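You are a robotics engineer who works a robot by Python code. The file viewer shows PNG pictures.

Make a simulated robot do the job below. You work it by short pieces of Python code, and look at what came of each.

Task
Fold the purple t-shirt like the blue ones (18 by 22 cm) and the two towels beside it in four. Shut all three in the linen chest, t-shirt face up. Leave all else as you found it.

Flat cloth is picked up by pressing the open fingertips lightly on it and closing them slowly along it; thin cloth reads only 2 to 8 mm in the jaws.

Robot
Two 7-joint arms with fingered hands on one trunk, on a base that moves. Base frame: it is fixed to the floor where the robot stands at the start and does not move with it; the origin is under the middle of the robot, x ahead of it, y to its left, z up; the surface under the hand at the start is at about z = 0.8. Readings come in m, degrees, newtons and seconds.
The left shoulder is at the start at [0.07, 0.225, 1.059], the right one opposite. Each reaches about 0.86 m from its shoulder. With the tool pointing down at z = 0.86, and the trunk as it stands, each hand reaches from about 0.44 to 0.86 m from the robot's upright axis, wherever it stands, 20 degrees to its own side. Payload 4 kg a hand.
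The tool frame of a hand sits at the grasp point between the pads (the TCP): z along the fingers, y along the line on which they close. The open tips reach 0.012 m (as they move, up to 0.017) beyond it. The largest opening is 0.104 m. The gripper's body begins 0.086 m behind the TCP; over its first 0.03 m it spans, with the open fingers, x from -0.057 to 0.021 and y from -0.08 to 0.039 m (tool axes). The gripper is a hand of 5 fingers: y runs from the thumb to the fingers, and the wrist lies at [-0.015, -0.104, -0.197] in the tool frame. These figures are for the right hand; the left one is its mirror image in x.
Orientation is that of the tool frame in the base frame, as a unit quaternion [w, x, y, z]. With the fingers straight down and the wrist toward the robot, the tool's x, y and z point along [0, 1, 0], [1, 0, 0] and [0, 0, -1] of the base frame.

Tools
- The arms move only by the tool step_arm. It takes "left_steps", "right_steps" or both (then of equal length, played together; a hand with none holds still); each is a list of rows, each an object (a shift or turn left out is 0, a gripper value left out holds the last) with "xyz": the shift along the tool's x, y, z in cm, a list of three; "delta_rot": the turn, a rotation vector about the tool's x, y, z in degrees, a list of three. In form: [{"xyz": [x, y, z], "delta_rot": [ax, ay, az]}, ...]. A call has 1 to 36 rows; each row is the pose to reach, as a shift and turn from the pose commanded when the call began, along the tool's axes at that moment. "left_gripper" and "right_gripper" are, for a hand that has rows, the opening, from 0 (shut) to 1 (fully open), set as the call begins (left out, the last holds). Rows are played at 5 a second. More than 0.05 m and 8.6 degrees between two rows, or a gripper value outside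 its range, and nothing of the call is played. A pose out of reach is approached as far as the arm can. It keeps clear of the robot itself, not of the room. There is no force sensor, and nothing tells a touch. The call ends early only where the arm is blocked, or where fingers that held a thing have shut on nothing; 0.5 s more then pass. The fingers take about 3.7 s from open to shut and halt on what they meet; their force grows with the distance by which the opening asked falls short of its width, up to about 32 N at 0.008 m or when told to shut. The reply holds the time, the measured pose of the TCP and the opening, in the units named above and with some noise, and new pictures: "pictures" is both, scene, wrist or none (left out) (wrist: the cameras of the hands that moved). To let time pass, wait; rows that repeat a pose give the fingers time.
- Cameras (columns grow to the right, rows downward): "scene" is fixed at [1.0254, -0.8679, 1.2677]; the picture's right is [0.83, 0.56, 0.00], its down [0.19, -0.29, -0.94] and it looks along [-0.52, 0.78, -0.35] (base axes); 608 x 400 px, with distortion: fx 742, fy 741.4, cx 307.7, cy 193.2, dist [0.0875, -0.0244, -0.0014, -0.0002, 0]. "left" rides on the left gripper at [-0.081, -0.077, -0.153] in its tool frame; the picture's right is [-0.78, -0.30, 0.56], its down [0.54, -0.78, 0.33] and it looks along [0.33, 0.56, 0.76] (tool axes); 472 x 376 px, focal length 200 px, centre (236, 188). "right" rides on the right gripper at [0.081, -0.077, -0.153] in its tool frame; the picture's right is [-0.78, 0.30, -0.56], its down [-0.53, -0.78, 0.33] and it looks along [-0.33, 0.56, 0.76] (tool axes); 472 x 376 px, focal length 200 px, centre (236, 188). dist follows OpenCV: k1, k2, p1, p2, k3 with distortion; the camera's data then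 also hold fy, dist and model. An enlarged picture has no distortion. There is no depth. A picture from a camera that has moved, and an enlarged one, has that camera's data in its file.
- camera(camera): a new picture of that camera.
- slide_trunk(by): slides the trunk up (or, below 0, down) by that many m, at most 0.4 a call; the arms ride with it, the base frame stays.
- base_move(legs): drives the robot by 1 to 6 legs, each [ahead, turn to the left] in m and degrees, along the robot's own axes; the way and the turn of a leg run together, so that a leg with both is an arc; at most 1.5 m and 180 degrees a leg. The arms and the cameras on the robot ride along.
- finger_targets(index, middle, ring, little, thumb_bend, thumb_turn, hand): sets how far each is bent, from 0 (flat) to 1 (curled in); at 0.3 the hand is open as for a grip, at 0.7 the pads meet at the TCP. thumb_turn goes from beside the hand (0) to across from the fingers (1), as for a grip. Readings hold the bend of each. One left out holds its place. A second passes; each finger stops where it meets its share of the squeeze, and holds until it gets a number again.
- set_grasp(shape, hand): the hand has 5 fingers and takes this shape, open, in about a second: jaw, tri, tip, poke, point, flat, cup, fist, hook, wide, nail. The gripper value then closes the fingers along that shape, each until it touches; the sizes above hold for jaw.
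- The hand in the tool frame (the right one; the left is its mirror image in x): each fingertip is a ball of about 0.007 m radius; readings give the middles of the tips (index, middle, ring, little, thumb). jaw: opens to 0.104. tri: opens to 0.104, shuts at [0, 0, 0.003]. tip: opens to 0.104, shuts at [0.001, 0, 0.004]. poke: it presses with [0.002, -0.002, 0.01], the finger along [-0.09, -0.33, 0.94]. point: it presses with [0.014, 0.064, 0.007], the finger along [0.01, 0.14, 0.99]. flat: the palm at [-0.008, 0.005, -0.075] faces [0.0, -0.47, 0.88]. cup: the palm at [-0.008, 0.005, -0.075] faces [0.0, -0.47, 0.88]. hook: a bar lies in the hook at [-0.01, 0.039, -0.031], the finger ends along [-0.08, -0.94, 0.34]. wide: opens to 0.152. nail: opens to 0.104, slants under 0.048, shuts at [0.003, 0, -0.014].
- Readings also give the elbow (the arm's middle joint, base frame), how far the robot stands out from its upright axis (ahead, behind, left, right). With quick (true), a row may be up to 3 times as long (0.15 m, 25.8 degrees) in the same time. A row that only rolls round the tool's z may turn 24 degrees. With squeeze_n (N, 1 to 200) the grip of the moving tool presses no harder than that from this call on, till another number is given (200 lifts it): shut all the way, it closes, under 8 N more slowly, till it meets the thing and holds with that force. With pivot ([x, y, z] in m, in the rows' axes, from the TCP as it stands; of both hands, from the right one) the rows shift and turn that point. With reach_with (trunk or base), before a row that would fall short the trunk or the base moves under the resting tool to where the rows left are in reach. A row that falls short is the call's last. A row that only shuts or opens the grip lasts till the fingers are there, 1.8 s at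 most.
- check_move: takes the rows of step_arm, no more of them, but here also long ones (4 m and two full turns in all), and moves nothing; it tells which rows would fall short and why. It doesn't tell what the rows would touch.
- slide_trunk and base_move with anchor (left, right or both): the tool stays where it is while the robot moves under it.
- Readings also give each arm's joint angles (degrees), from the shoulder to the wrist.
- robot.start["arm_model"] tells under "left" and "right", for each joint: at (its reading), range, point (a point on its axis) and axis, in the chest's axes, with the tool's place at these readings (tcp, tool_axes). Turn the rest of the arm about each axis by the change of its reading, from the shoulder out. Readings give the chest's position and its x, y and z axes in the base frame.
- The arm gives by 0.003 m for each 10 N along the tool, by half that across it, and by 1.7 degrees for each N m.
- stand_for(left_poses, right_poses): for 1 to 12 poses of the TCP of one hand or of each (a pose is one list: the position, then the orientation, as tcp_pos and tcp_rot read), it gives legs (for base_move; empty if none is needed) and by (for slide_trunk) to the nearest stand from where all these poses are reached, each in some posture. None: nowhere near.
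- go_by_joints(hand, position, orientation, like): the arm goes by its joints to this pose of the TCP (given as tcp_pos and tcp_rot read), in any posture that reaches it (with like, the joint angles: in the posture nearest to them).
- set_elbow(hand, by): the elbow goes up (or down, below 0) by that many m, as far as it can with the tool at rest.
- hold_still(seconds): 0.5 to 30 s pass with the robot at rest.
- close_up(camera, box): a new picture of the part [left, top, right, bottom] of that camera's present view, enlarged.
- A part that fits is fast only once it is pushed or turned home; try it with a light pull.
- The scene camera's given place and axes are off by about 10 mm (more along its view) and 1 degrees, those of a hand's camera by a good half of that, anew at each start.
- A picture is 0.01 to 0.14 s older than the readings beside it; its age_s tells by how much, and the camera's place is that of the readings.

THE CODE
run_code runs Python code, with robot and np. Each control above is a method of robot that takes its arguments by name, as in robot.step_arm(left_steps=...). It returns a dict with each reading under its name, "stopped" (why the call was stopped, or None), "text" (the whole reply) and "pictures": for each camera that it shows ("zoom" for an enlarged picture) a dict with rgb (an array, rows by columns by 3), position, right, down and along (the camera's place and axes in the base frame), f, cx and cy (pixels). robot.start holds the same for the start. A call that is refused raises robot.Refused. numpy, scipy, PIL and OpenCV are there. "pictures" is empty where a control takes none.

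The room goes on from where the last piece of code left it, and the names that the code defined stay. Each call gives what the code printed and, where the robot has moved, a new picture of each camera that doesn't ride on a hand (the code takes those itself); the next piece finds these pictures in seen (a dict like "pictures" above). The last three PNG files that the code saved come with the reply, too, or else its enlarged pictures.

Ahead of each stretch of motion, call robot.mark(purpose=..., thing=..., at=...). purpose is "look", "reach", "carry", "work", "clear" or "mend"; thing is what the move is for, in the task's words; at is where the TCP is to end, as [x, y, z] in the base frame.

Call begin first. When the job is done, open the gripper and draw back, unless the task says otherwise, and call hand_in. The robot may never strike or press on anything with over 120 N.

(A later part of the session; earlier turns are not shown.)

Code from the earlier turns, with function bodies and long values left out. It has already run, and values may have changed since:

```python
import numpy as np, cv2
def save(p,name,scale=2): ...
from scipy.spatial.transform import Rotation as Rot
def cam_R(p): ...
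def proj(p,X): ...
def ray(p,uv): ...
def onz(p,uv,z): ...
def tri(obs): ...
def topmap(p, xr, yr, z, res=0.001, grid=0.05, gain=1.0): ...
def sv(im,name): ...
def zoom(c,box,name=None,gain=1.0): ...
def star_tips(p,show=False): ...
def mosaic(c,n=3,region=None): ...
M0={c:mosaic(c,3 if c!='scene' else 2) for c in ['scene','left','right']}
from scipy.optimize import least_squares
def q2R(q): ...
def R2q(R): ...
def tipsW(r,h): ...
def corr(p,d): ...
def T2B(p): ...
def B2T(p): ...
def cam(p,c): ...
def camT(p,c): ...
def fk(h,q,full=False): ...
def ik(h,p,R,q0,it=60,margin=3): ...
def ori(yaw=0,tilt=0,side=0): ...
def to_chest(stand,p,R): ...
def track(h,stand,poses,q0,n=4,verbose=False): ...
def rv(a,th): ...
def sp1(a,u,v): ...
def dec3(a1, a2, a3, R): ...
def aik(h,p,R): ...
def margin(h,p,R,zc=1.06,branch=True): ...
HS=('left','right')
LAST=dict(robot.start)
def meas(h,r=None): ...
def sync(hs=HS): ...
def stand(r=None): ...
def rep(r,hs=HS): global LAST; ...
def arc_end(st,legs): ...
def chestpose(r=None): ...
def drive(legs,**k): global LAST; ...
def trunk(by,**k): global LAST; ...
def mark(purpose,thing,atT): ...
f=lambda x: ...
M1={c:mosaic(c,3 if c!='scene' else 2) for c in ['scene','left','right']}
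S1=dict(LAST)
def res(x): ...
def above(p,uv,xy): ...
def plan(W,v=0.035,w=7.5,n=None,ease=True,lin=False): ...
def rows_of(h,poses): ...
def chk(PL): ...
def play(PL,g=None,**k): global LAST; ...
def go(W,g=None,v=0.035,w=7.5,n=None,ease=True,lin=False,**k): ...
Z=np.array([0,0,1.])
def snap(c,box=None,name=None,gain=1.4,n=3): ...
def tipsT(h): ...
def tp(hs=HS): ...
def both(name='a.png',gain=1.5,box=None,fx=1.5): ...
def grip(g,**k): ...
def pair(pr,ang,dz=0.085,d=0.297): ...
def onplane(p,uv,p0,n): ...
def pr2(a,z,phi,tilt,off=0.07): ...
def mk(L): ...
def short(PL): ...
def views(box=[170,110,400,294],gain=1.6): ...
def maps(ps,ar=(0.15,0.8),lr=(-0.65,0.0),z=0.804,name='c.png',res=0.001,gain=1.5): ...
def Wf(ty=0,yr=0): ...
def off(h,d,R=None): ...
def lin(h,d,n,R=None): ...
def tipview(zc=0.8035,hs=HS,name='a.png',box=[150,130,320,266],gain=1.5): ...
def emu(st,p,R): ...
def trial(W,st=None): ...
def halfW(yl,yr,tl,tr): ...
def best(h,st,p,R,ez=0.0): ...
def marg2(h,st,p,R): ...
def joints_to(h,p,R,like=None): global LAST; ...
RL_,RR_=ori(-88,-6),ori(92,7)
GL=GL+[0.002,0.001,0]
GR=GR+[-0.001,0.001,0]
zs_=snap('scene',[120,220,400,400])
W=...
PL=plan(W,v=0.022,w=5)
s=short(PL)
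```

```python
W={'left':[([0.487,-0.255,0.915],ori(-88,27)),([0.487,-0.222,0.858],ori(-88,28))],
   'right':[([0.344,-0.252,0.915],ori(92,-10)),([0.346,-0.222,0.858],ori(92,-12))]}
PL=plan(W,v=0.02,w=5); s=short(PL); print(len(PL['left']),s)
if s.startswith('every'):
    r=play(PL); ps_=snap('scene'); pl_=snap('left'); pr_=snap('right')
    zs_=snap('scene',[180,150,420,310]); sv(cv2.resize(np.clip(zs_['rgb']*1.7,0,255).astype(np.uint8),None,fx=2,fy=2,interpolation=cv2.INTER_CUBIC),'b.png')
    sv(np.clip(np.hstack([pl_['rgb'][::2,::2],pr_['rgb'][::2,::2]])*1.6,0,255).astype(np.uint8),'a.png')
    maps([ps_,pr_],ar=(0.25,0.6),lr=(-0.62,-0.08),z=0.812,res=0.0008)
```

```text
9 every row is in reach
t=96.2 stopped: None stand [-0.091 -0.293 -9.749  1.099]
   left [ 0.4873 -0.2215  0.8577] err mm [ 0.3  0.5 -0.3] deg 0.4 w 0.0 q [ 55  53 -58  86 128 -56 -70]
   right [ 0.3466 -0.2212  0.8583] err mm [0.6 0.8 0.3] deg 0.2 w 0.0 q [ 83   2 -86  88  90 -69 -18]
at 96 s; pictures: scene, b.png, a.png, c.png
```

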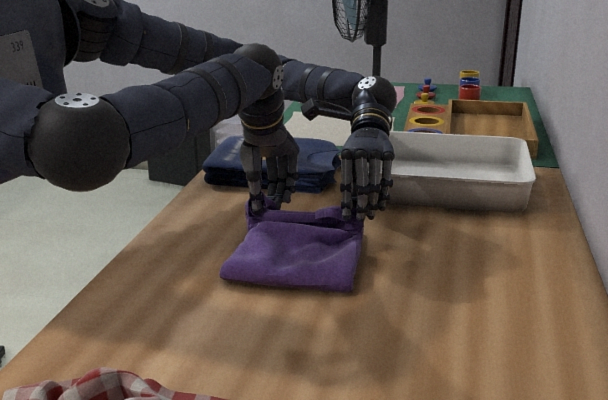

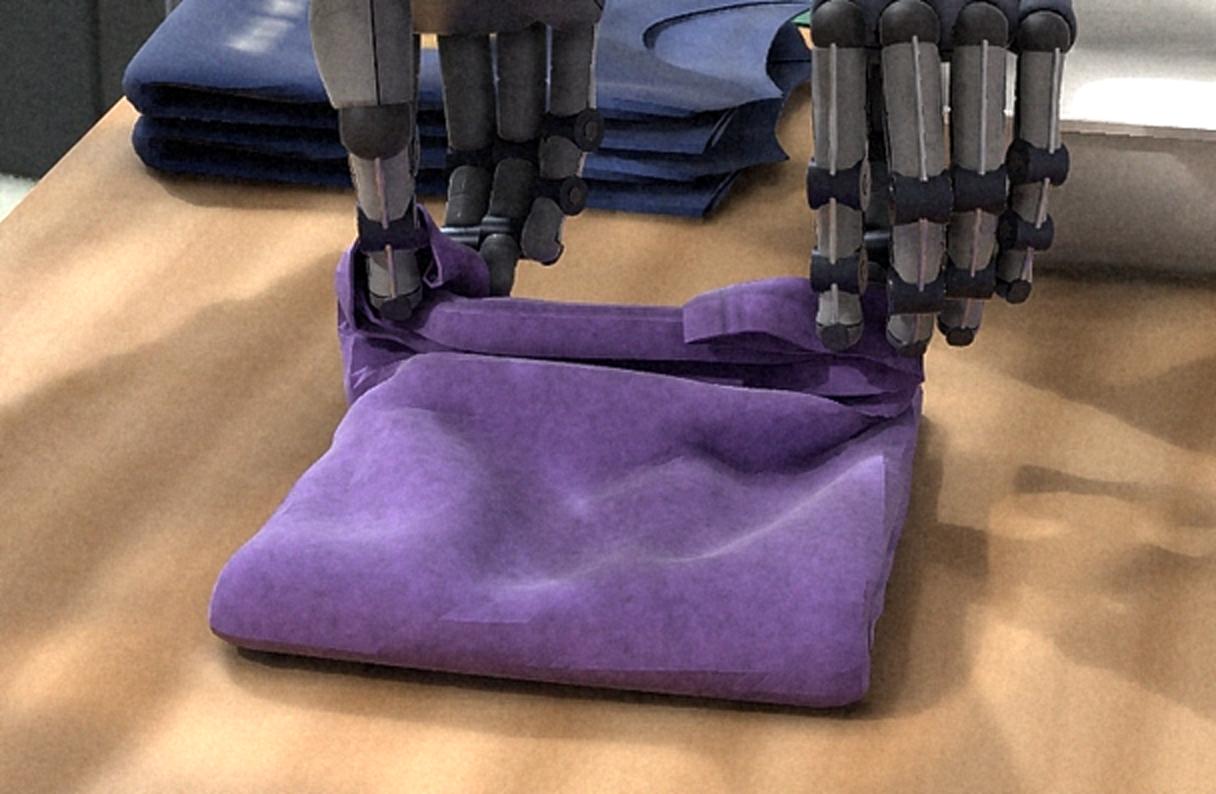

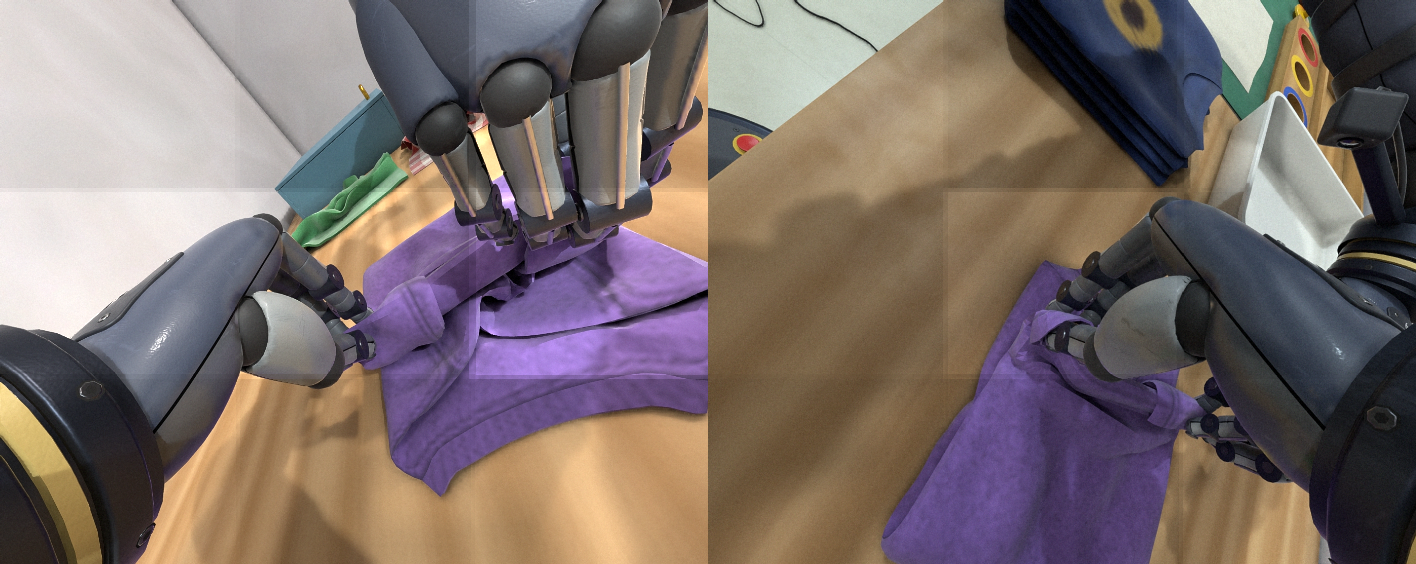

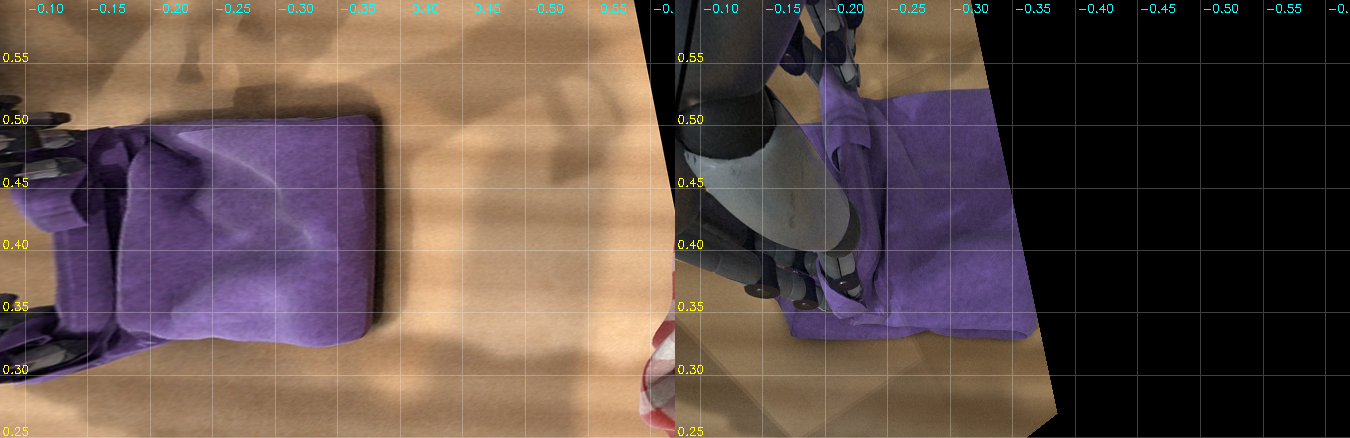

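```python
mark('clear','purple t-shirt',[0.346,-0.15,0.90])
W={'left':[([0.486,-0.219,0.856],ori(-88,15)),([0.485,-0.205,0.848],ori(-88,0)),([0.485,-0.175,0.841],ori(-88,-5)),([0.485,-0.148,0.837],ori(-88,-5)),([0.49,-0.14,0.90],ori(-85,0))],
   'right':[([0.347,-0.219,0.856],ori(92,-5)),([0.349,-0.205,0.848],ori(92,3)),([0.35,-0.175,0.841],ori(92,6)),([0.35,-0.148,0.837],ori(92,6)),([0.345,-0.145,0.90],ori(92,3))]}
PL=plan(W,v=0.012,w=3.5); s=short(PL); print(len(PL['left']),s)
if s.startswith('every'):
    r=play(PL,{'left':0.22,'right':0.22}); ps_=snap('scene'); pl_=snap('left'); pr_=snap('right')
    zs_=snap('scene',[180,150,420,310]); sv(cv2.resize(np.clip(zs_['rgb']*1.7,0,255).astype(np.uint8),None,fx=2,fy=2,interpolation=cv2.INTER_CUBIC),'b.png')
    sv(np.clip(np.hstack([pl_['rgb'][::2,::2],pr_['rgb'][::2,::2]])*1.6,0,255).astype(np.uint8),'a.png')
```

```text
20 every row is in reach
t=100.6 stopped: None stand [-0.091 -0.293 -9.749  1.099]
   left [ 0.4898 -0.1392  0.9004] err mm [-0.2  0.8  0.4] deg 0.2 w 0.0243 q [ 75  57 -69  90 108 -72 -47]
   right [ 0.3458 -0.1443  0.9005] err mm [0.8 0.7 0.5] deg 0.4 w 0.0236 q [ 84  -2 -85  84  96 -56 -19]
at 101 s; pictures: scene, b.png, a.png
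```

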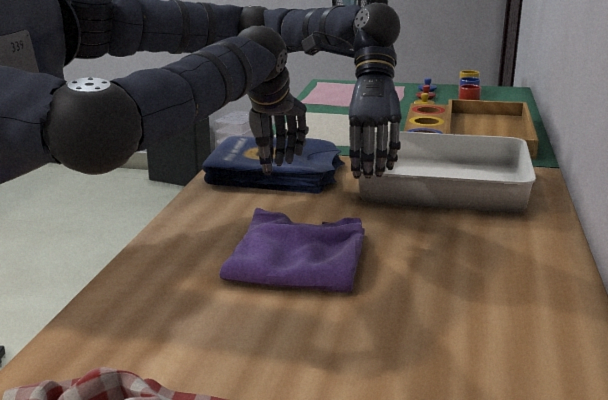

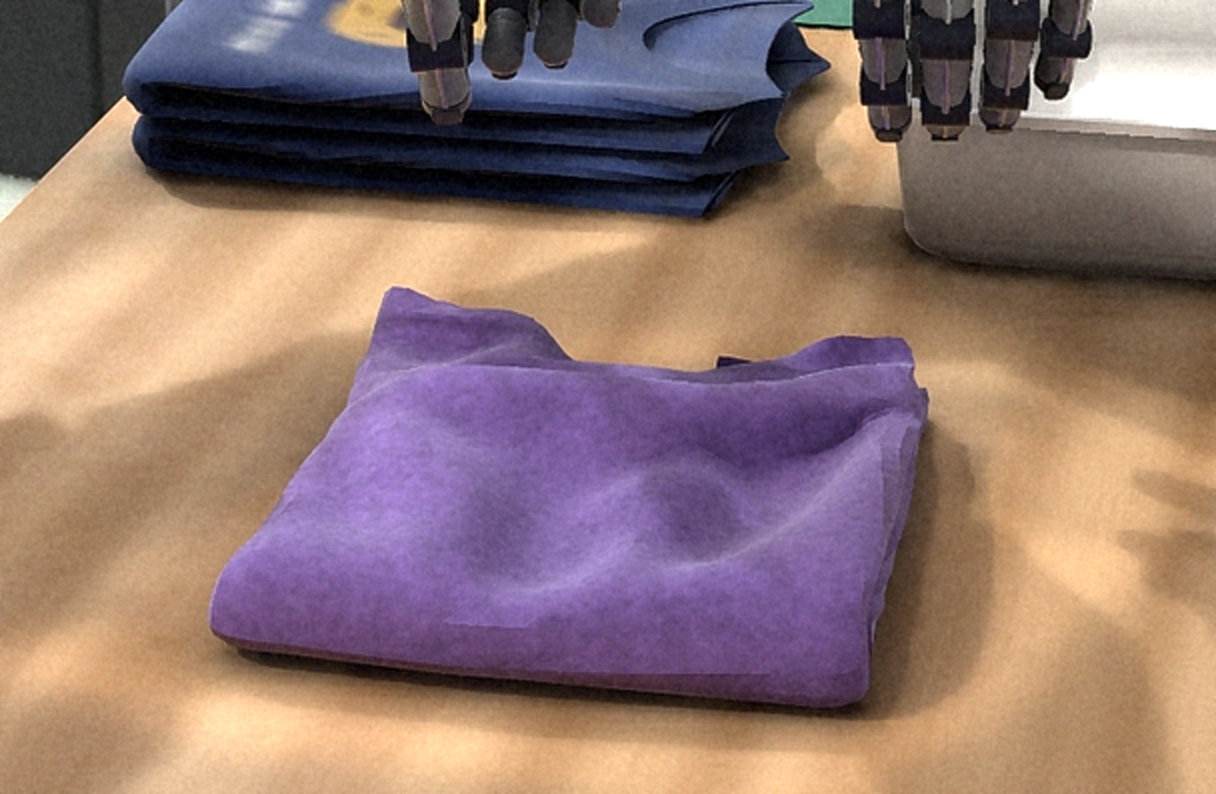

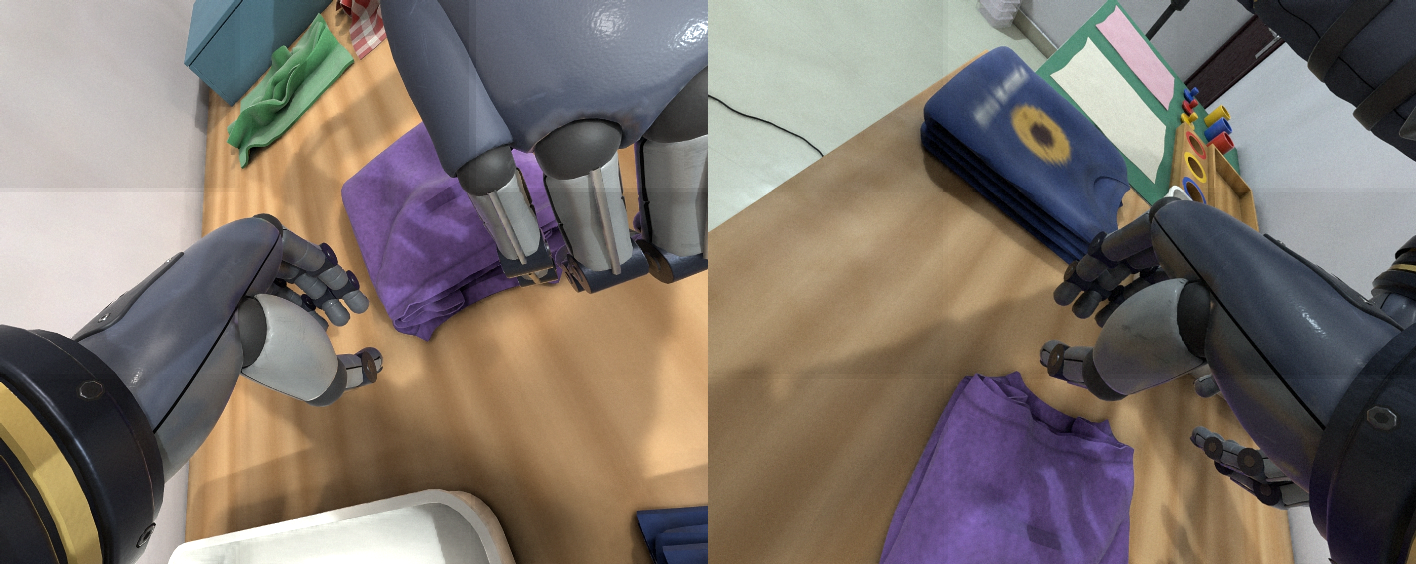

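```python
HA,HZ=0.735,0.912
def lidpt(r,o,th,l):
    t=np.radians(th); return np.array([HA-r*np.cos(t)+o*np.sin(t),l,HZ+r*np.sin(t)+o*np.cos(t)])
def lidR(th,lean=0):
    t=np.radians(th); y=np.array([np.sin(t),0,np.cos(t)]); z=np.array([0,-1.,0]); R=np.c_[np.cross(y,z),y,z]
    return R@Rot.from_euler('y',lean,degrees=True).as_matrix()
def bq(h,st,p,R):
    m,q,e=best(h,st,p,R); return (round(m),None if q is None else int(q[6]))
for st in [(-0.03,-0.70,-35,1.1),(-0.03,-0.78,-25,1.1),(-0.03,-0.78,-35,1.1),(-0.01,-0.78,-30,1.15),(-0.03,-0.82,-25,1.1)]:
    print(st)
    print('  R handle',[bq('right',st,lidpt(0.312,0.03,t,-1.066),ori(0,tl)) for t,tl in ((0,0),(20,0),(35,0))])
    for ln in (0,25,-25): print('  L lid',ln,[bq('left',st,lidpt(0.27,0,t,-0.895),lidR(t,ln)) for t in (30,50,70,90,98)])
    for l in (-1.135,-0.98):
        print('  R lay',l,[bq('right',st,[a,l,z],ori(0,tl)) for a,z,tl in ((0.43,1.06,0),(0.53,0.95,-10),(0.65,0.84,0),(0.65,0.84,-20))])
        print('  L lay',l,[bq('left',st,[a,l,z],ori(0,tl)) for a,z,tl in ((0.68,1.06,20),(0.58,0.95,20),(0.48,0.84,10))])
```

```text
(-0.03, -0.7, -35, 1.1)
  R handle [(46, 34), (49, 25), (39, 17)]
  L lid 0 [(5, -166), (19, 152), (38, 129), (59, 122), (70, 97)]
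  L lid 25 [(12, 149), (17, 141), (36, 116), (66, 84), (60, 75)]
  L lid -25 [(44, -133), (43, -122), (48, -111), (60, -103), (62, -99)]
  R lay -1.135 [(50, 14), (31, 0), (-1, None), (-1, None)]
  L lay -1.135 [(-1, None), (-1, None), (-1, None)]
  R lay -0.98 [(45, 39), (25, 26), (-1, None), (-1, None)]
  L lay -0.98 [(33, 84), (27, 111), (26, 126)]
(-0.03, -0.78, -25, 1.1)
  R handle [(31, 52), (43, 43), (47, 35)]
  L lid 0 [(26, -145), (29, 127), (41, -135), (64, 87), (66, 74)]
  L lid 25 [(13, 156), (18, 143), (38, 102), (70, 75), (54, 65)]
  L lid -25 [(43, -125), (46, -113), (51, -99), (64, -85), (70, -73)]
  R lay -1.135 [(43, 34), (47, 22), (26, 5), (-1, None)]
  L lay -1.135 [(-1, None), (-1, None), (-1, None)]
  R lay -0.98 [(38, 58), (33, 41), (17, 31), (-1, None)]
  L lay -0.98 [(37, 81), (30, 111), (28, 126)]
(-0.03, -0.78, -35, 1.1)
  R handle [(41, 45), (43, 36), (34, 28)]
  L lid 0 [(22, -146), (22, -150), (34, 123), (55, 95), (65, 81)]
  L lid 25 [(6, 156), (10, 140), (30, 105), (60, 79), (65, 71)]
  L lid -25 [(41, -126), (38, -114), (42, -102), (54, -91), (61, -83)]
  R lay -1.135 [(49, 28), (29, 15), (-1, None), (-1, None)]
  L lay -1.135 [(25, 72), (27, 105), (24, 116)]
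  R lay -0.98 [(36, 51), (18, 35), (-1, None), (-1, None)]
  L lay -0.98 [(32, 89), (26, 115), (24, 132)]
(-0.01, -0.78, -30, 1.15)
  R handle [(31, 55), (40, 44), (46, 36)]
  L lid 0 [(27, -142), (24, -149), (33, -138), (52, 135), (62, 84)]
  L lid 25 [(11, 159), (11, 149), (28, 125), (56, 85), (70, 75)]
  L lid -25 [(41, -130), (41, -117), (44, -104), (55, -90), (61, -82)]
  R lay -1.135 [(40, 35), (43, 23), (18, 0), (-1, None)]
  L lay -1.135 [(18, 76), (21, 99), (18, 108)]
  R lay -0.98 [(35, 58), (29, 44), (-1, None), (-1, None)]
  L lay -0.98 [(33, 92), (26, 120), (25, 134)]
(-0.03, -0.82, -25, 1.1)
  R handle [(30, 56), (42, 48), (44, 40)]
  L lid 0 [(27, -144), (28, -141), (40, -132), (62, 71), (68, 68)]
  L lid 25 [(10, 161), (16, 143), (36, 101), (68, 71), (57, 63)]
  L lid -25 [(43, -122), (43, -108), (48, -94), (62, -77), (63, -63)]
  R lay -1.135 [(41, 40), (44, 27), (26, 14), (-1, None)]
  L lay -1.135 [(15, 69), (22, 93), (19, 108)]
  R lay -0.98 [(39, 63), (28, 46), (-1, None), (-1, None)]
  L lay -0.98 [(37, 82), (29, 113), (26, 128)]
at 101 s; pictures: none, as the robot has not moved
```

```python
r0=camT(M0['right'],'right'); r1=camT(M1['right'],'right')
sv(np.clip(M0['right']['rgb'][930:1128,600:1250]*3.0,0,255).astype(np.uint8).repeat(2,0).repeat(2,1),'a.png')
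sv(np.clip(M1['right']['rgb'][780:1128,550:1250]*2.5,0,255).astype(np.uint8).repeat(2,0).repeat(2,1),'b.png')
print(tri([(r0,(930,1065)),(r1,(829,971))]))
for z in (0,0.3,0.5,0.75):
    print(z,[onz(r1,uv,z).round(2) for uv in [(575,1077),(622,1127),(829,971),(1230,1076)]])
c=onz(r1,(575,1077),0); print('vertical test',proj(r1,c+0.2*Z))
print('bin',tri([(r0,(958,1012)),(r1,(800,900))]))
print('base edge',[onz(r1,uv,0.2).round(2) for uv in [(0,888),(70,950),(108,1060),(105,1127)]],stand(S1))
```

```text
(array([-0.26679596, -1.67802626, -0.00483595]), [0.0015339998659675744, 0.0015339998659674552])
0 [array([-0.28, -1.1 ,  0.  ]), array([-0.37, -1.18,  0.  ]), array([-0.27, -1.67,  0.  ]), array([-0.98, -3.41,  0.  ])]
0.3 [array([-0.16, -0.98,  0.3 ]), array([-0.22, -1.04,  0.3 ]), array([-0.15, -1.4 ,  0.3 ]), array([-0.67, -2.66,  0.3 ])]
0.5 [array([-0.08, -0.9 ,  0.5 ]), array([-0.13, -0.94,  0.5 ]), array([-0.07, -1.21,  0.5 ]), array([-0.47, -2.16,  0.5 ])]
0.75 [array([ 0.02, -0.8 ,  0.75]), array([-0.01, -0.82,  0.75]), array([ 0.02, -0.98,  0.75]), array([-0.21, -1.53,  0.75])]
vertical test [ 634.55322018 1126.52971489]
bin (array([-0.02009257, -1.27571729,  0.39345661]), [0.0018532780361389506, 0.0018532780361388587])
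base edge [array([ 0.12, -0.46,  0.2 ]), array([ 0.06, -0.52,  0.2 ]), array([-0.04, -0.56,  0.2 ]), array([-0.09, -0.57,  0.2 ])] (np.float64(-0.09060592510913401), np.float64(-0.29330369301309184), np.float64(-27.765095137189245), np.float64(1.0591999999999997))
at 101 s; pictures: a.png, b.png
```

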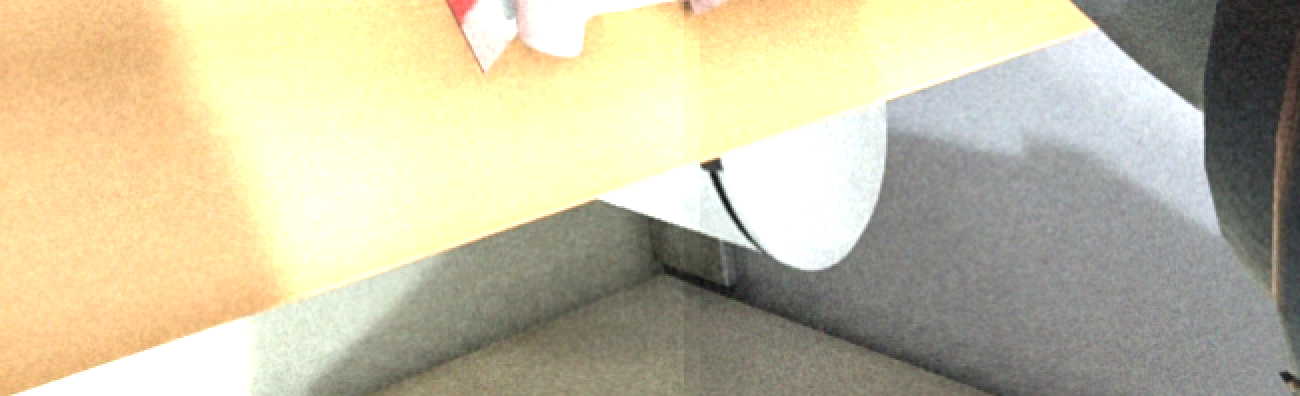

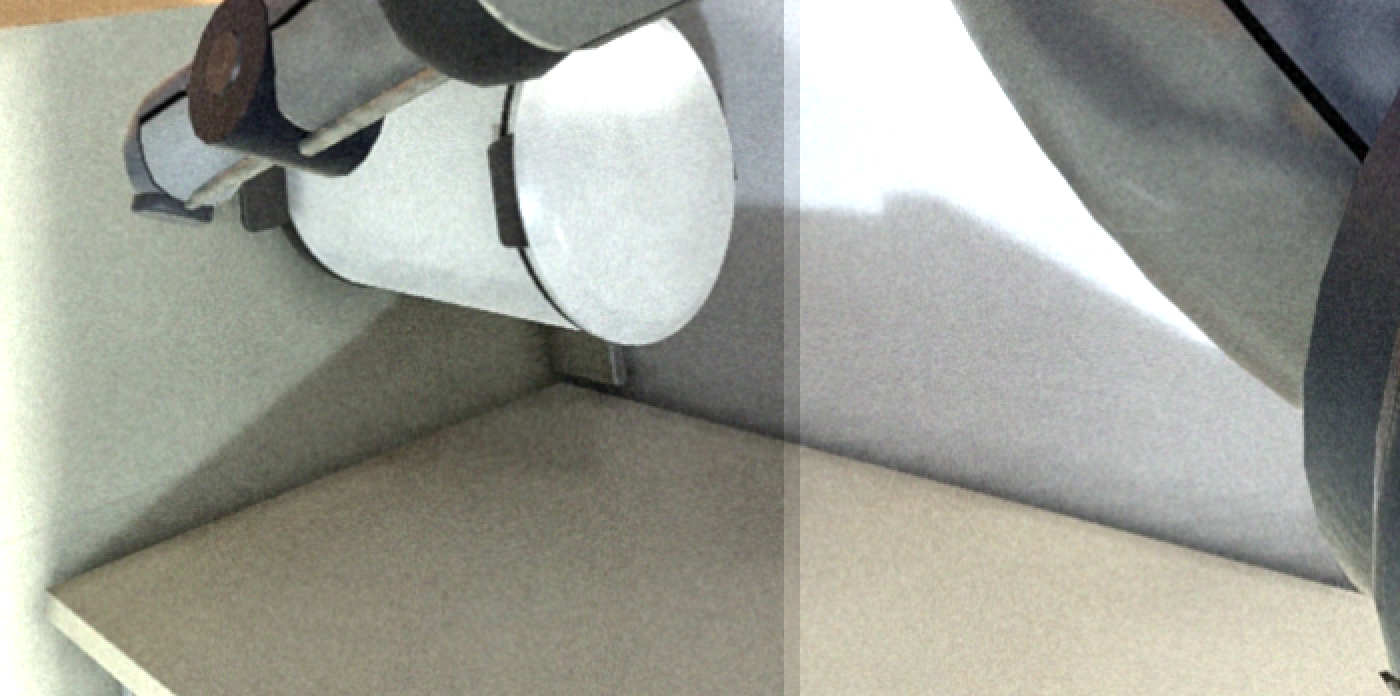

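```python
def rel(x,y,z,yaw=0,tilt=0,st=None):
    st=st or stand(); Rz=Rot.from_euler('z',st[2],degrees=True).as_matrix()
    return (Rz@[x,y,0]+[st[0],st[1],z],ori(yaw+st[2],tilt))
W={'left':[rel(0.50,0.30,1.04,-45,15)],'right':[rel(0.50,0.03,1.03,45,0)]}
PL=plan(W,v=0.035,w=8); s=short(PL); print(s)
mark('reach','linen chest',[0.423,-1.066,0.95])
if s.startswith('every'): r=play(PL,{'left':0.5,'right':0.4})
def body_rel():
    st=stand(); Rz=Rot.from_euler('z',st[2],degrees=True).as_matrix(); out=[]
    for h in HS:
        P_,Rt,pts,_=fk(h,LAST[h+'_joint angles'],True)
        for a_,b_ in ((pts[1],pts[3]),(pts[3],pts[5]),(pts[5],P_)):
            out+= [a_+(b_-a_)*u for u in np.linspace(0,1,5)]
    return np.array(out)
def cabclear(legs,st=None):
    B=body_rel(); st=np.array((st or stand())[:3]); worst=9
    for s_,ph in legs:
        for u in np.linspace(0,1,15):
            e=arc_end(st,[[s_*u,ph*u]]); Rz=Rot.from_euler('z',e[2],degrees=True).as_matrix(); X=(B@Rz.T)[:,:2]+e[:2]
            d=np.hypot(np.maximum(X[:,0]+0.27,0),np.maximum(X[:,1]+1.10,0)).min()-0.06
            db=np.hypot(max(e[0]+0.27,0),max(e[1]+1.10,0))-0.29
            worst=min(worst,d,db)
        st=arc_end(st,[[s_,ph]])
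    return worst,st.round(3)
s0=stand()
for hd in (-60,-68,-75):
    mkl=lambda x:[[x[0],0],[0.05,hd-s0[2]],[x[1],0],[0.12,-31-hd]]
    x=least_squares(lambda x:(arc_end(s0,mkl(x))-[-0.025,-0.77,-31])[:2],[-0.1,0.4]).x; print(hd,x.round(3),cabclear(mkl(x)))
```

```text
every row is in reach
t=102.8 stopped: None stand [-0.091 -0.293 -9.749  1.099]
   left [ 0.4529 -0.0812  1.0403] err mm [0.1 1.  0.3] deg 0.2 w 0.0517 q [ 80  81 -60 110 109 -59 -16]
   right [ 0.4076 -0.3481  1.0309] err mm [0.5 0.2 0.9] deg 0.4 w 0.041 q [104  26 -84 104  84 -68  38]
-60 [-0.301  0.48 ] (np.float64(-0.05561348358024909), array([-2.5e-02, -7.7e-01, -3.1e+01]))
-68 [-0.21   0.424] (np.float64(-0.06), array([-2.5e-02, -7.7e-01, -3.1e+01]))
-75 [-0.142  0.389] (np.float64(-0.06), array([-2.5e-02, -7.7e-01, -3.1e+01]))
at 103 s; pictures: scene
```

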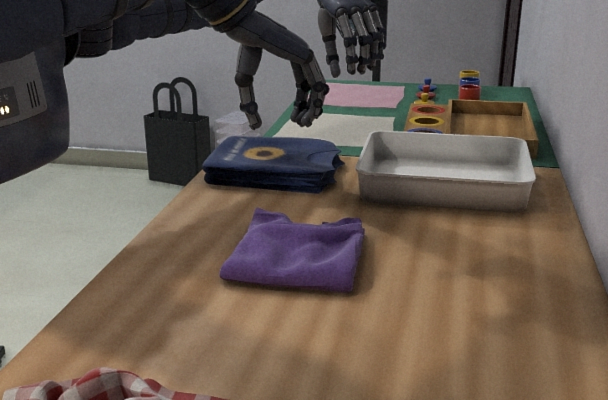

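```python
print(body_rel()[[4,19]].round(2))
res_=[]
for hd in (-50,-55,-60,-68):
  for arc in (0.12,0.22,0.32):
    mkl=lambda x:[[x[0],0],[0.03,hd-s0[2]],[x[1],0],[arc,-28-hd]]
    x=least_squares(lambda x:(arc_end(s0,mkl(x))-[-0.025,-0.77,-28])[:2],[-0.1,0.4]).x; print(hd,arc,x.round(3),round(cabclear(mkl(x))[0],3))
for hd in (80,):
    mkl=lambda x:[[-0.03,x[0]-s0[2]],[x[1],0],[0.06,-30-x[0]]]
    x=least_squares(lambda x:(arc_end(s0,mkl(x))-[-0.025,-0.77,-30])[:2],[90,-0.4]).x; print('rev',x.round(3),cabclear(mkl(x)))
```

```text
[[ 0.14  0.55 -0.  ]
 [ 0.36 -0.35  0.08]]
-50 0.12 [-0.447  0.604] -0.028
-50 0.22 [-0.477  0.529] -0.045
-50 0.32 [-0.506  0.454] -0.054
-55 0.12 [-0.364  0.542] -0.05
-55 0.22 [-0.397  0.469] -0.059
-55 0.32 [-0.429  0.395] -0.06
-60 0.12 [-0.294  0.494] -0.059
-60 0.22 [-0.33   0.422] -0.06
-60 0.32 [-0.365  0.35 ] -0.06
-68 0.12 [-0.202  0.438] -0.06
-68 0.22 [-0.241  0.366] -0.06
-68 0.32 [-0.281  0.295] -0.06
rev [95.16  -0.488] (np.float64(0.07584065925849215), array([-2.5e-02, -7.7e-01, -3.0e+01]))
at 103 s; pictures: none, as the robot has not moved
```

```python
r=drive([[-0.02,65]])
pl_=snap('left',n=1); pr_=snap('right',n=1)
sv(cv2.resize(np.clip(np.hstack([pl_['rgb'],pr_['rgb']])*1.4,0,255).astype(np.uint8),None,fx=1.5,fy=1.5),'a.png')
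sv(topmap(pr_,(-1.6,0.6),(-1.2,1.6),0.0,res=0.003,grid=0.2,gain=1.3),'b.png')
```

```text
t=105.9 stopped: None stand [-0.108 -0.3   55.161  1.099]
   left [-0.0691  0.2819  1.04  ] err mm [0. 0. 0.] deg 0.0 w 0.0517 q [ 80  81 -60 110 109 -59 -16]
   right [0.1527 0.1282 1.0297] err mm [0. 0. 0.] deg 0.0 w 0.041 q [104  26 -84 104  84 -68  38]
at 106 s; pictures: scene, a.png, b.png
```

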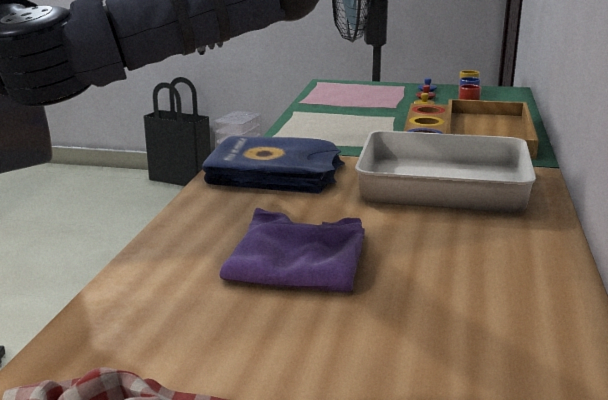

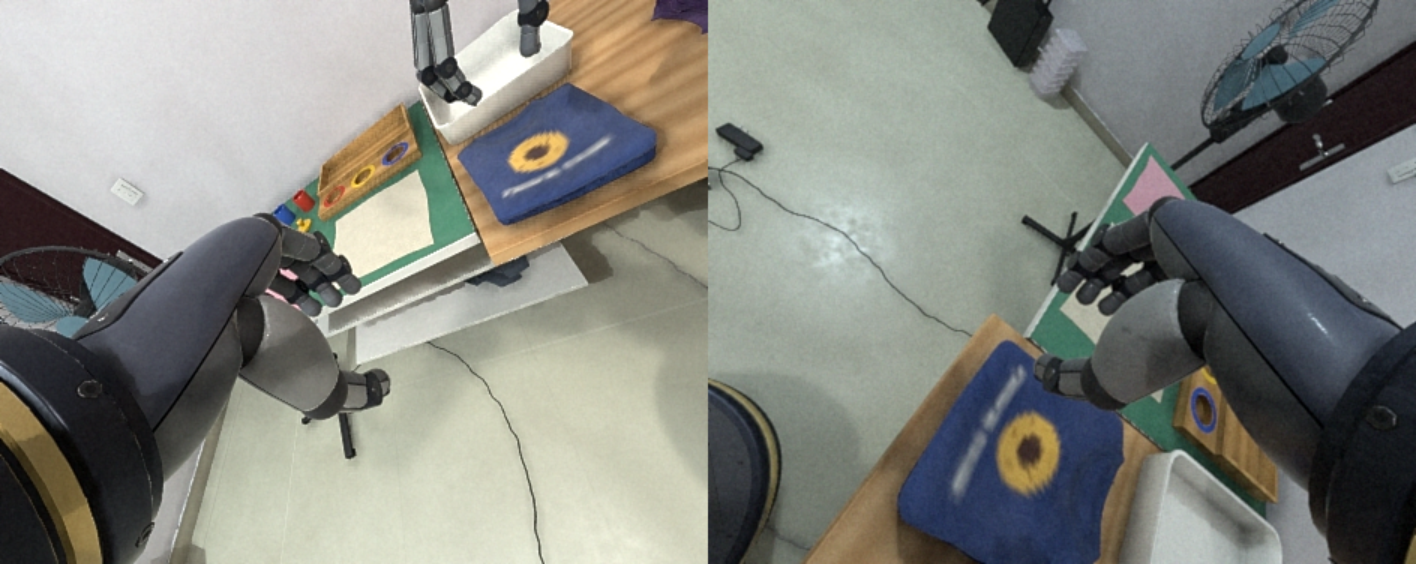

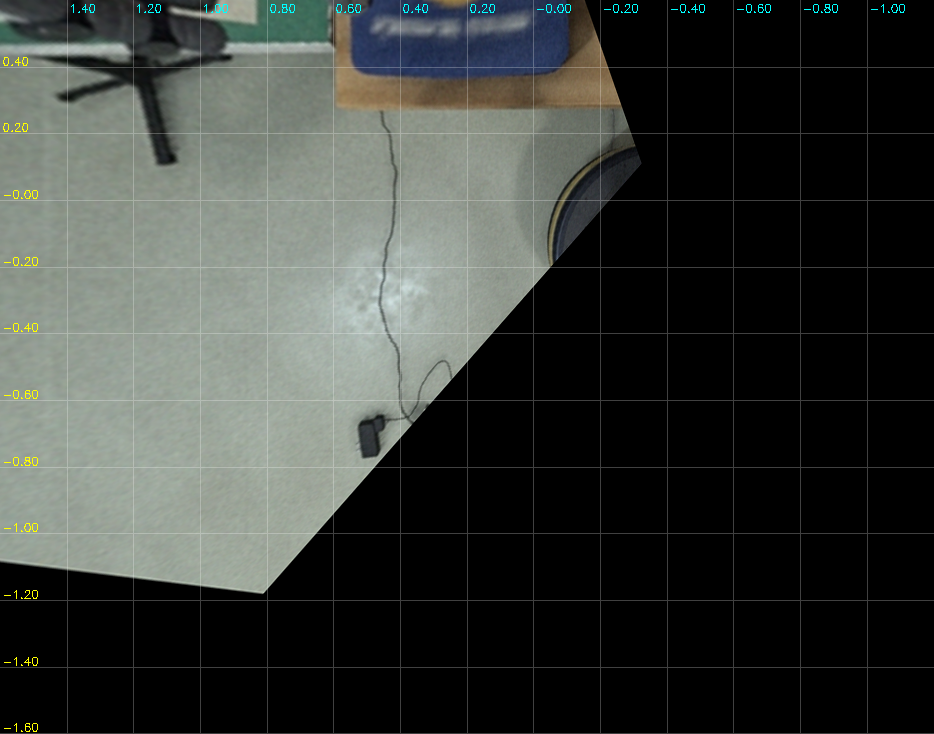

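```python
s0=stand()
mkl=lambda x:[[-0.04,x[0]-s0[2]],[x[1],0],[0.03,-27-x[0]]]
x=least_squares(lambda x:(arc_end(s0,mkl(x))-[-0.03,-0.765,-27])[:2],[90,-0.4]).x; print(x.round(3),cabclear(mkl(x)))
r=drive(mkl(x))
pl_=snap('left'); pr_=snap('right')
sv(np.clip(pl_['rgb']*1.4,0,255).astype(np.uint8),'a.png'); sv(np.clip(pr_['rgb']*1.5,0,255).astype(np.uint8),'b.png')
```

```text
[98.614 -0.446] (np.float64(0.09910090662950682), array([ -0.03 ,  -0.765, -27.   ]))
t=115.7 stopped: None stand [ -0.041  -0.761 -28.814   1.099]
   left [ 0.5411 -0.7384  1.0408] err mm [0. 0. 0.] deg 0.0 w 0.0517 q [ 80  81 -60 110 109 -60 -16]
   right [ 0.4116 -0.9749  1.0297] err mm [0. 0. 0.] deg 0.0 w 0.041 q [104  26 -84 105  84 -68  38]
at 116 s; pictures: scene, a.png, b.png
```

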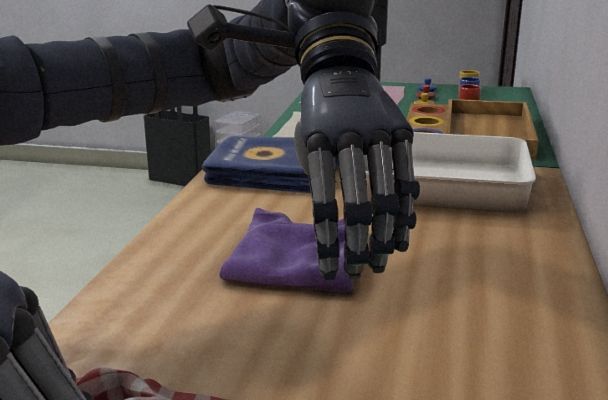

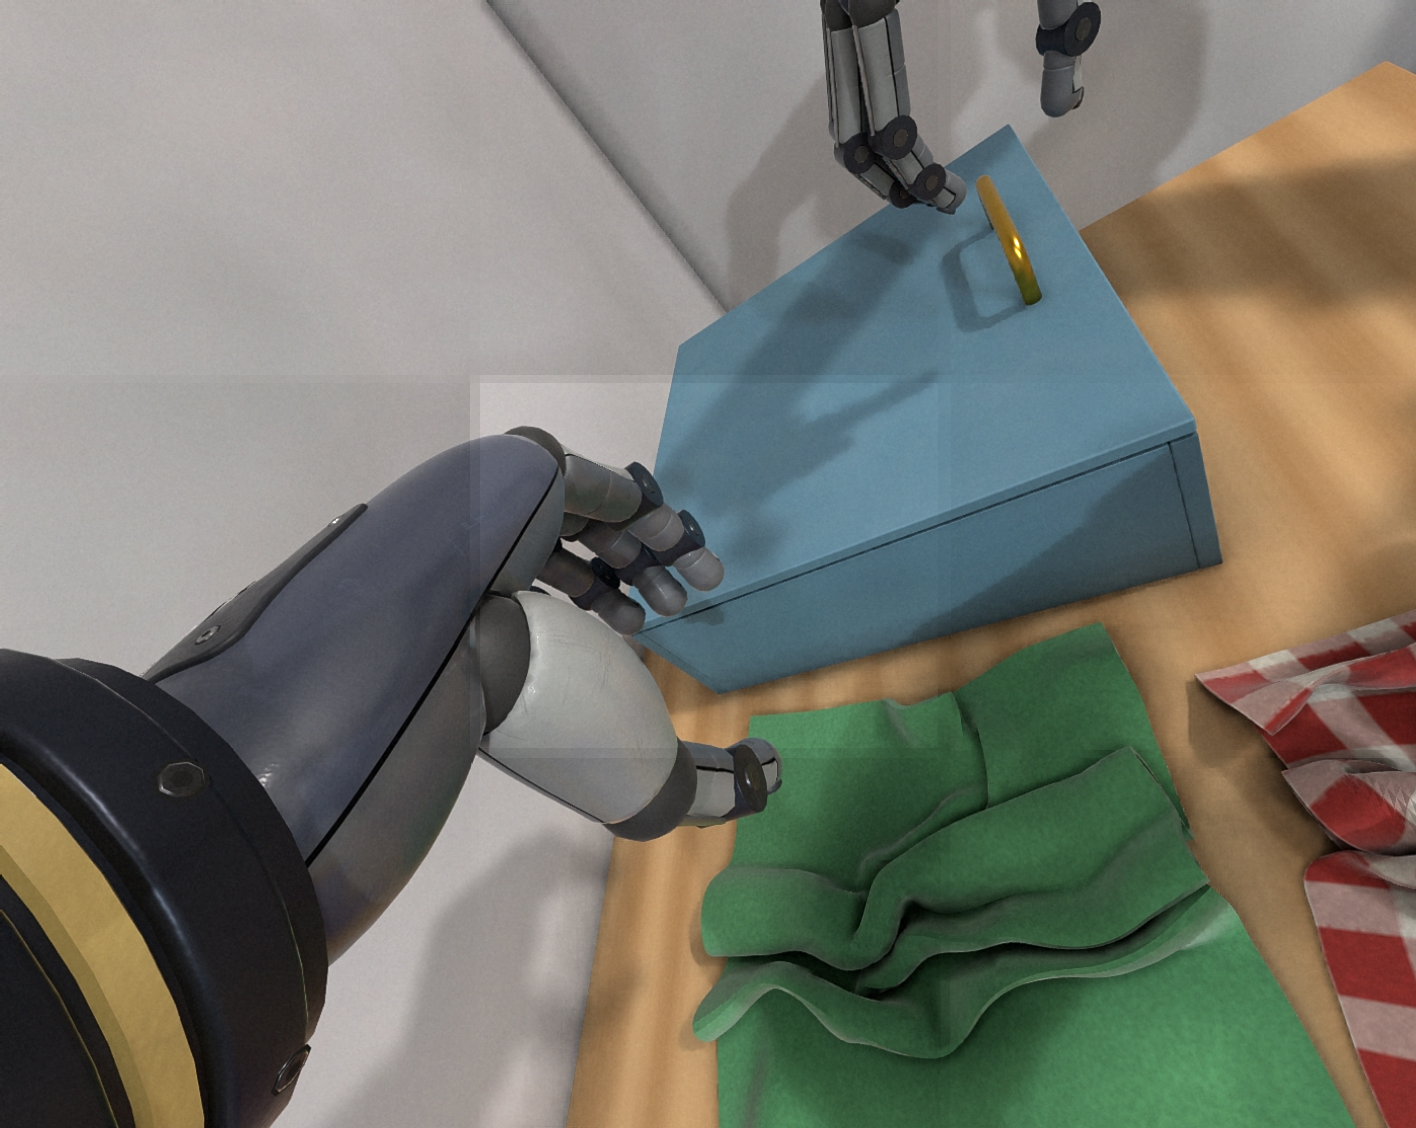

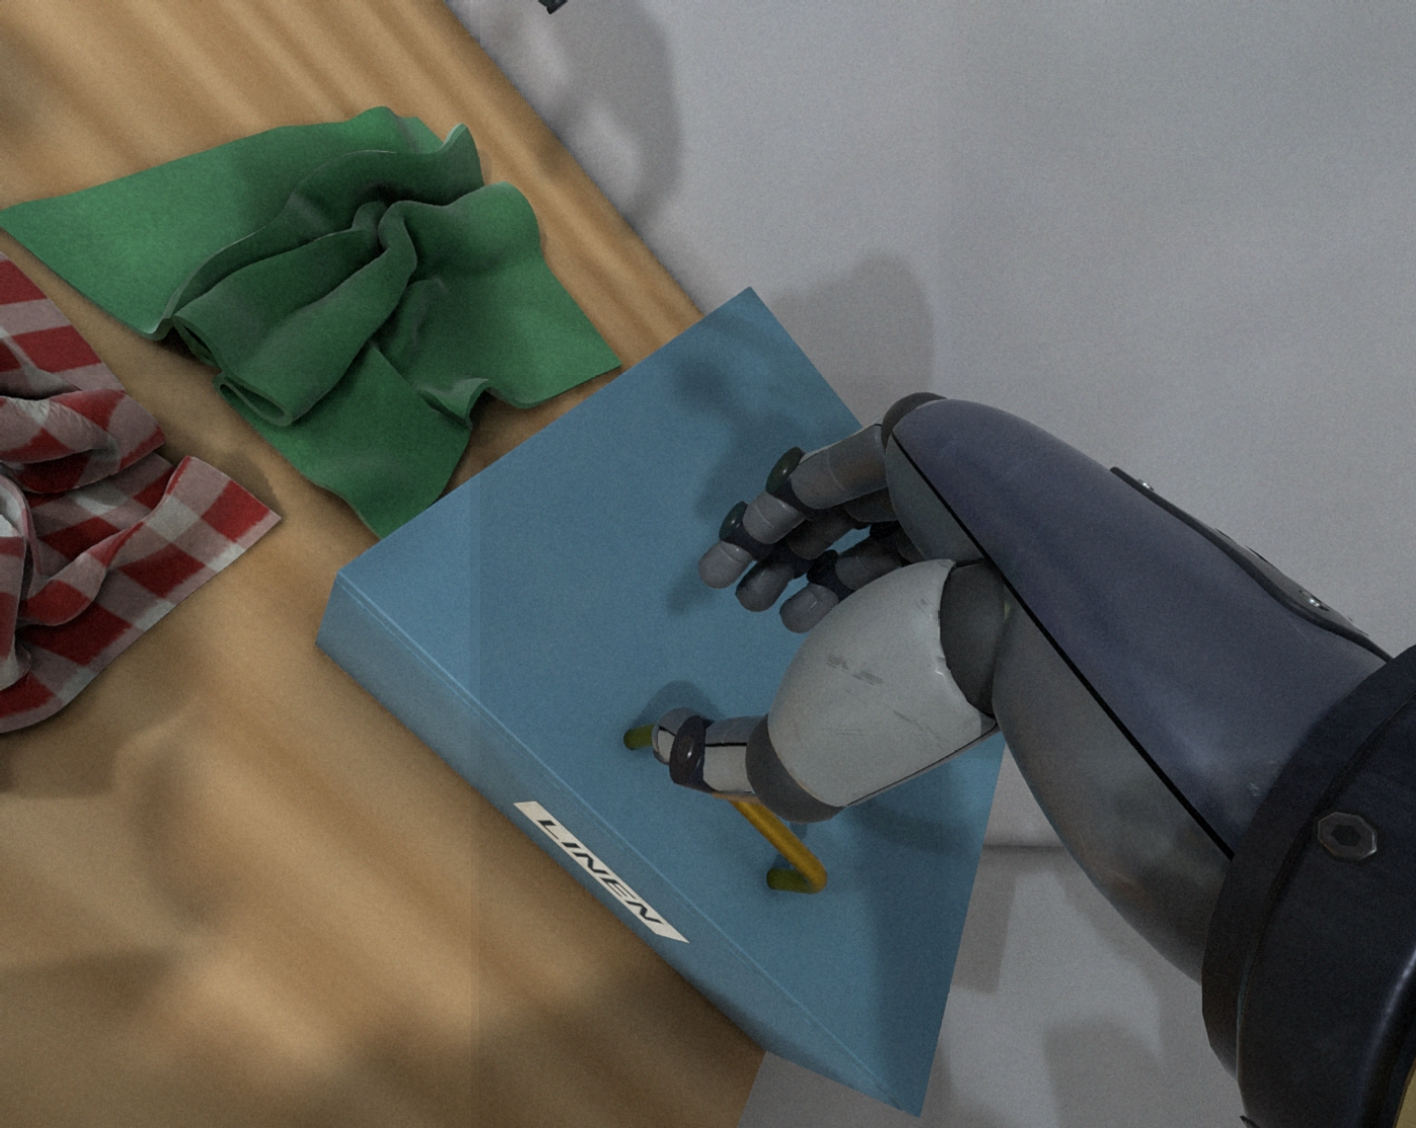

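```python
PL2,PR2=pl_,pr_
a_=snap('left',[340,115,430,200]); b_=snap('left',[190,185,280,245]); c_=snap('right',[85,165,175,235])
up=lambda p,g:cv2.resize(np.clip(p['rgb']*g,0,255).astype(np.uint8),None,fx=1.5,fy=1.5,interpolation=cv2.INTER_CUBIC)
def hcat(ims):
    H=max(i.shape[0] for i in ims); return np.hstack([np.pad(i,((0,H-i.shape[0]),(0,0),(0,0))) for i in ims])
sv(hcat([up(a_,1.6),up(b_,1.8)]),'a.png'); sv(up(c_,2),'b.png')
print('lid FL',tri([(pl_,(1193,420)),(pr_,(341,571)),(r1,(801,325))]))
print('lid FR',tri([(pl_,(1009,125)),(pr_,(921,1116))]))
print('lid BR',tri([(pl_,(679,346)),(r1,(1002,177))]))
print('lid BL',onz(pr_,(751,287),0.917), 'bottom FL',tri([(pl_,(1222,562)),(pr_,(315,642)),(r1,(689,431))]),'bottom BL',onz(pl_,(719,692),0.8))
print('foot L',tri([(pl_,(1032,298)),(pr_,(631,739)),(r1,(939,349))]))
print('foot R',tri([(pr_,(773,879)),(r1,(1016,388))]))
print('bar R',tri([(pl_,(985,184)),(pr_,(818,880)),(r1,(1052,358))]))
print('bar L',tri([(pl_,(1014,245)),(r1,(985,321))]))
print('table corner',onz(pl_,(1386,61),0.8))
```

```text
lid FL (array([ 0.38570925, -0.8735752 ,  0.91817672]), [0.001150639955972162, 0.0011624848727515471, 0.0005219322288113312])
lid FR (array([ 0.38490732, -1.24218678,  0.91917846]), [0.0021603872939520963, 0.0021603872939518778])
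lid BR (array([ 0.73150963, -1.24053302,  0.91923068]), [0.0007592810089285466, 0.0007592810089288832])
lid BL [ 0.73777824 -0.87416478  0.917     ] bottom FL (array([ 0.38458066, -0.87329107,  0.80114826]), [0.0005380416047598412, 0.0005950249828899142, 0.0007600440045758552]) bottom BL [ 0.7338344  -0.87571116  0.8       ]
foot L (array([ 0.41869096, -1.00784714,  0.92066593]), [8.248629228521094e-05, 0.0006945405481062639, 0.0006643555621559451])
foot R (array([ 0.41880305, -1.10825731,  0.92063029]), [0.0006835466146325375, 0.0006835466146325654])
bar R (array([ 0.41904003, -1.10232178,  0.95403951]), [0.002016891644587006, 0.0022197789343363916, 0.002268537346839585])
bar L (array([ 0.41790543, -1.01224767,  0.95422679]), [0.0011155553983681014, 0.00111555539836799])
table corner [ 0.15858016 -1.24066887  0.8       ]
at 116 s; pictures: a.png, b.png
```

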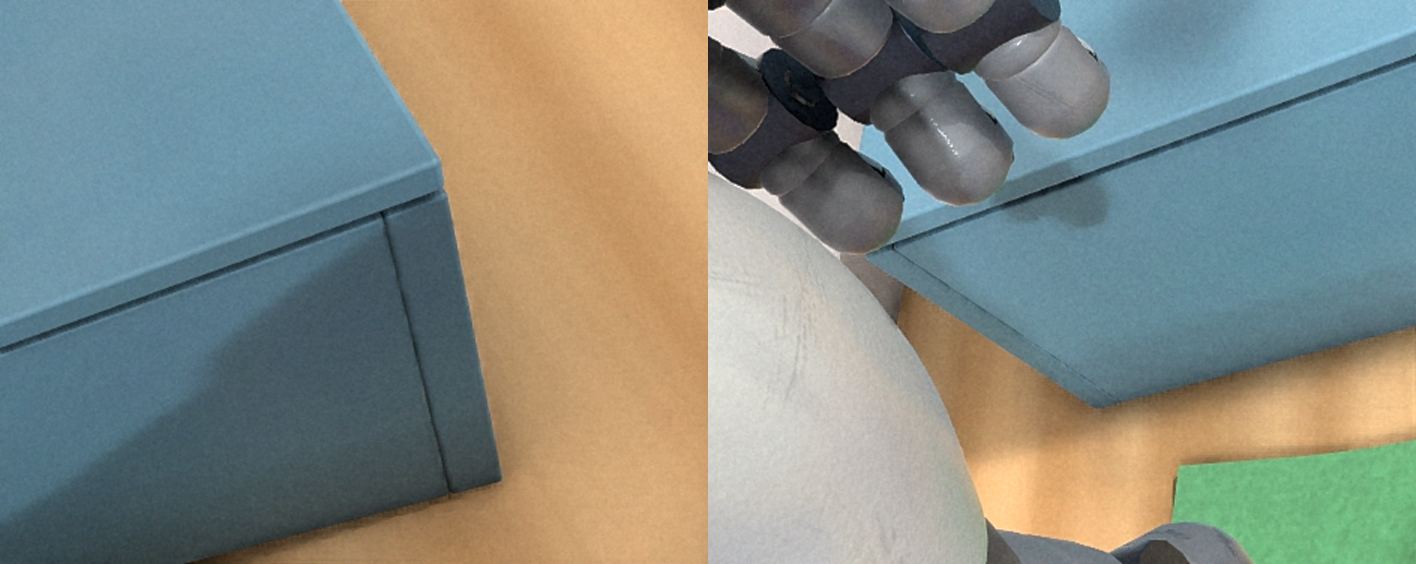

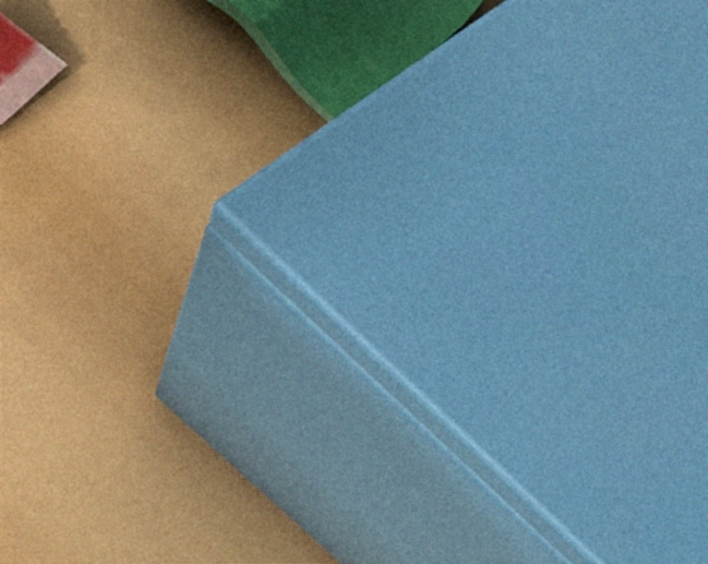

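```python
HA,HZ=0.734,0.911
HR=HA-0.4185; HO=0.946-HZ; HL=-1.05
def Lw(th,l,ln=0): return (lidpt(0.26,0.004,th,l),lidR(th,ln))
for ln in (0,-15):
    W={'left':[Lw(40,-0.80,ln),Lw(40,-0.895,ln),Lw(55,-0.895,ln),Lw(70,-0.895,ln),Lw(85,-0.895,ln),Lw(98,-0.895,ln),Lw(98,-0.80,ln)]}
    r=chk(W); print(ln,short(W))
W={'right':[(lidpt(HR,HO+0.05,0,HL),ori(0))]+[(lidpt(HR,HO,t,HL),ori(0,-t/4)) for t in (0,10,20,30,40)]}
print(short(W))
```

```text
0 every row is in reach
-15 every row is in reach
every row is in reach
at 116 s; pictures: scene
```

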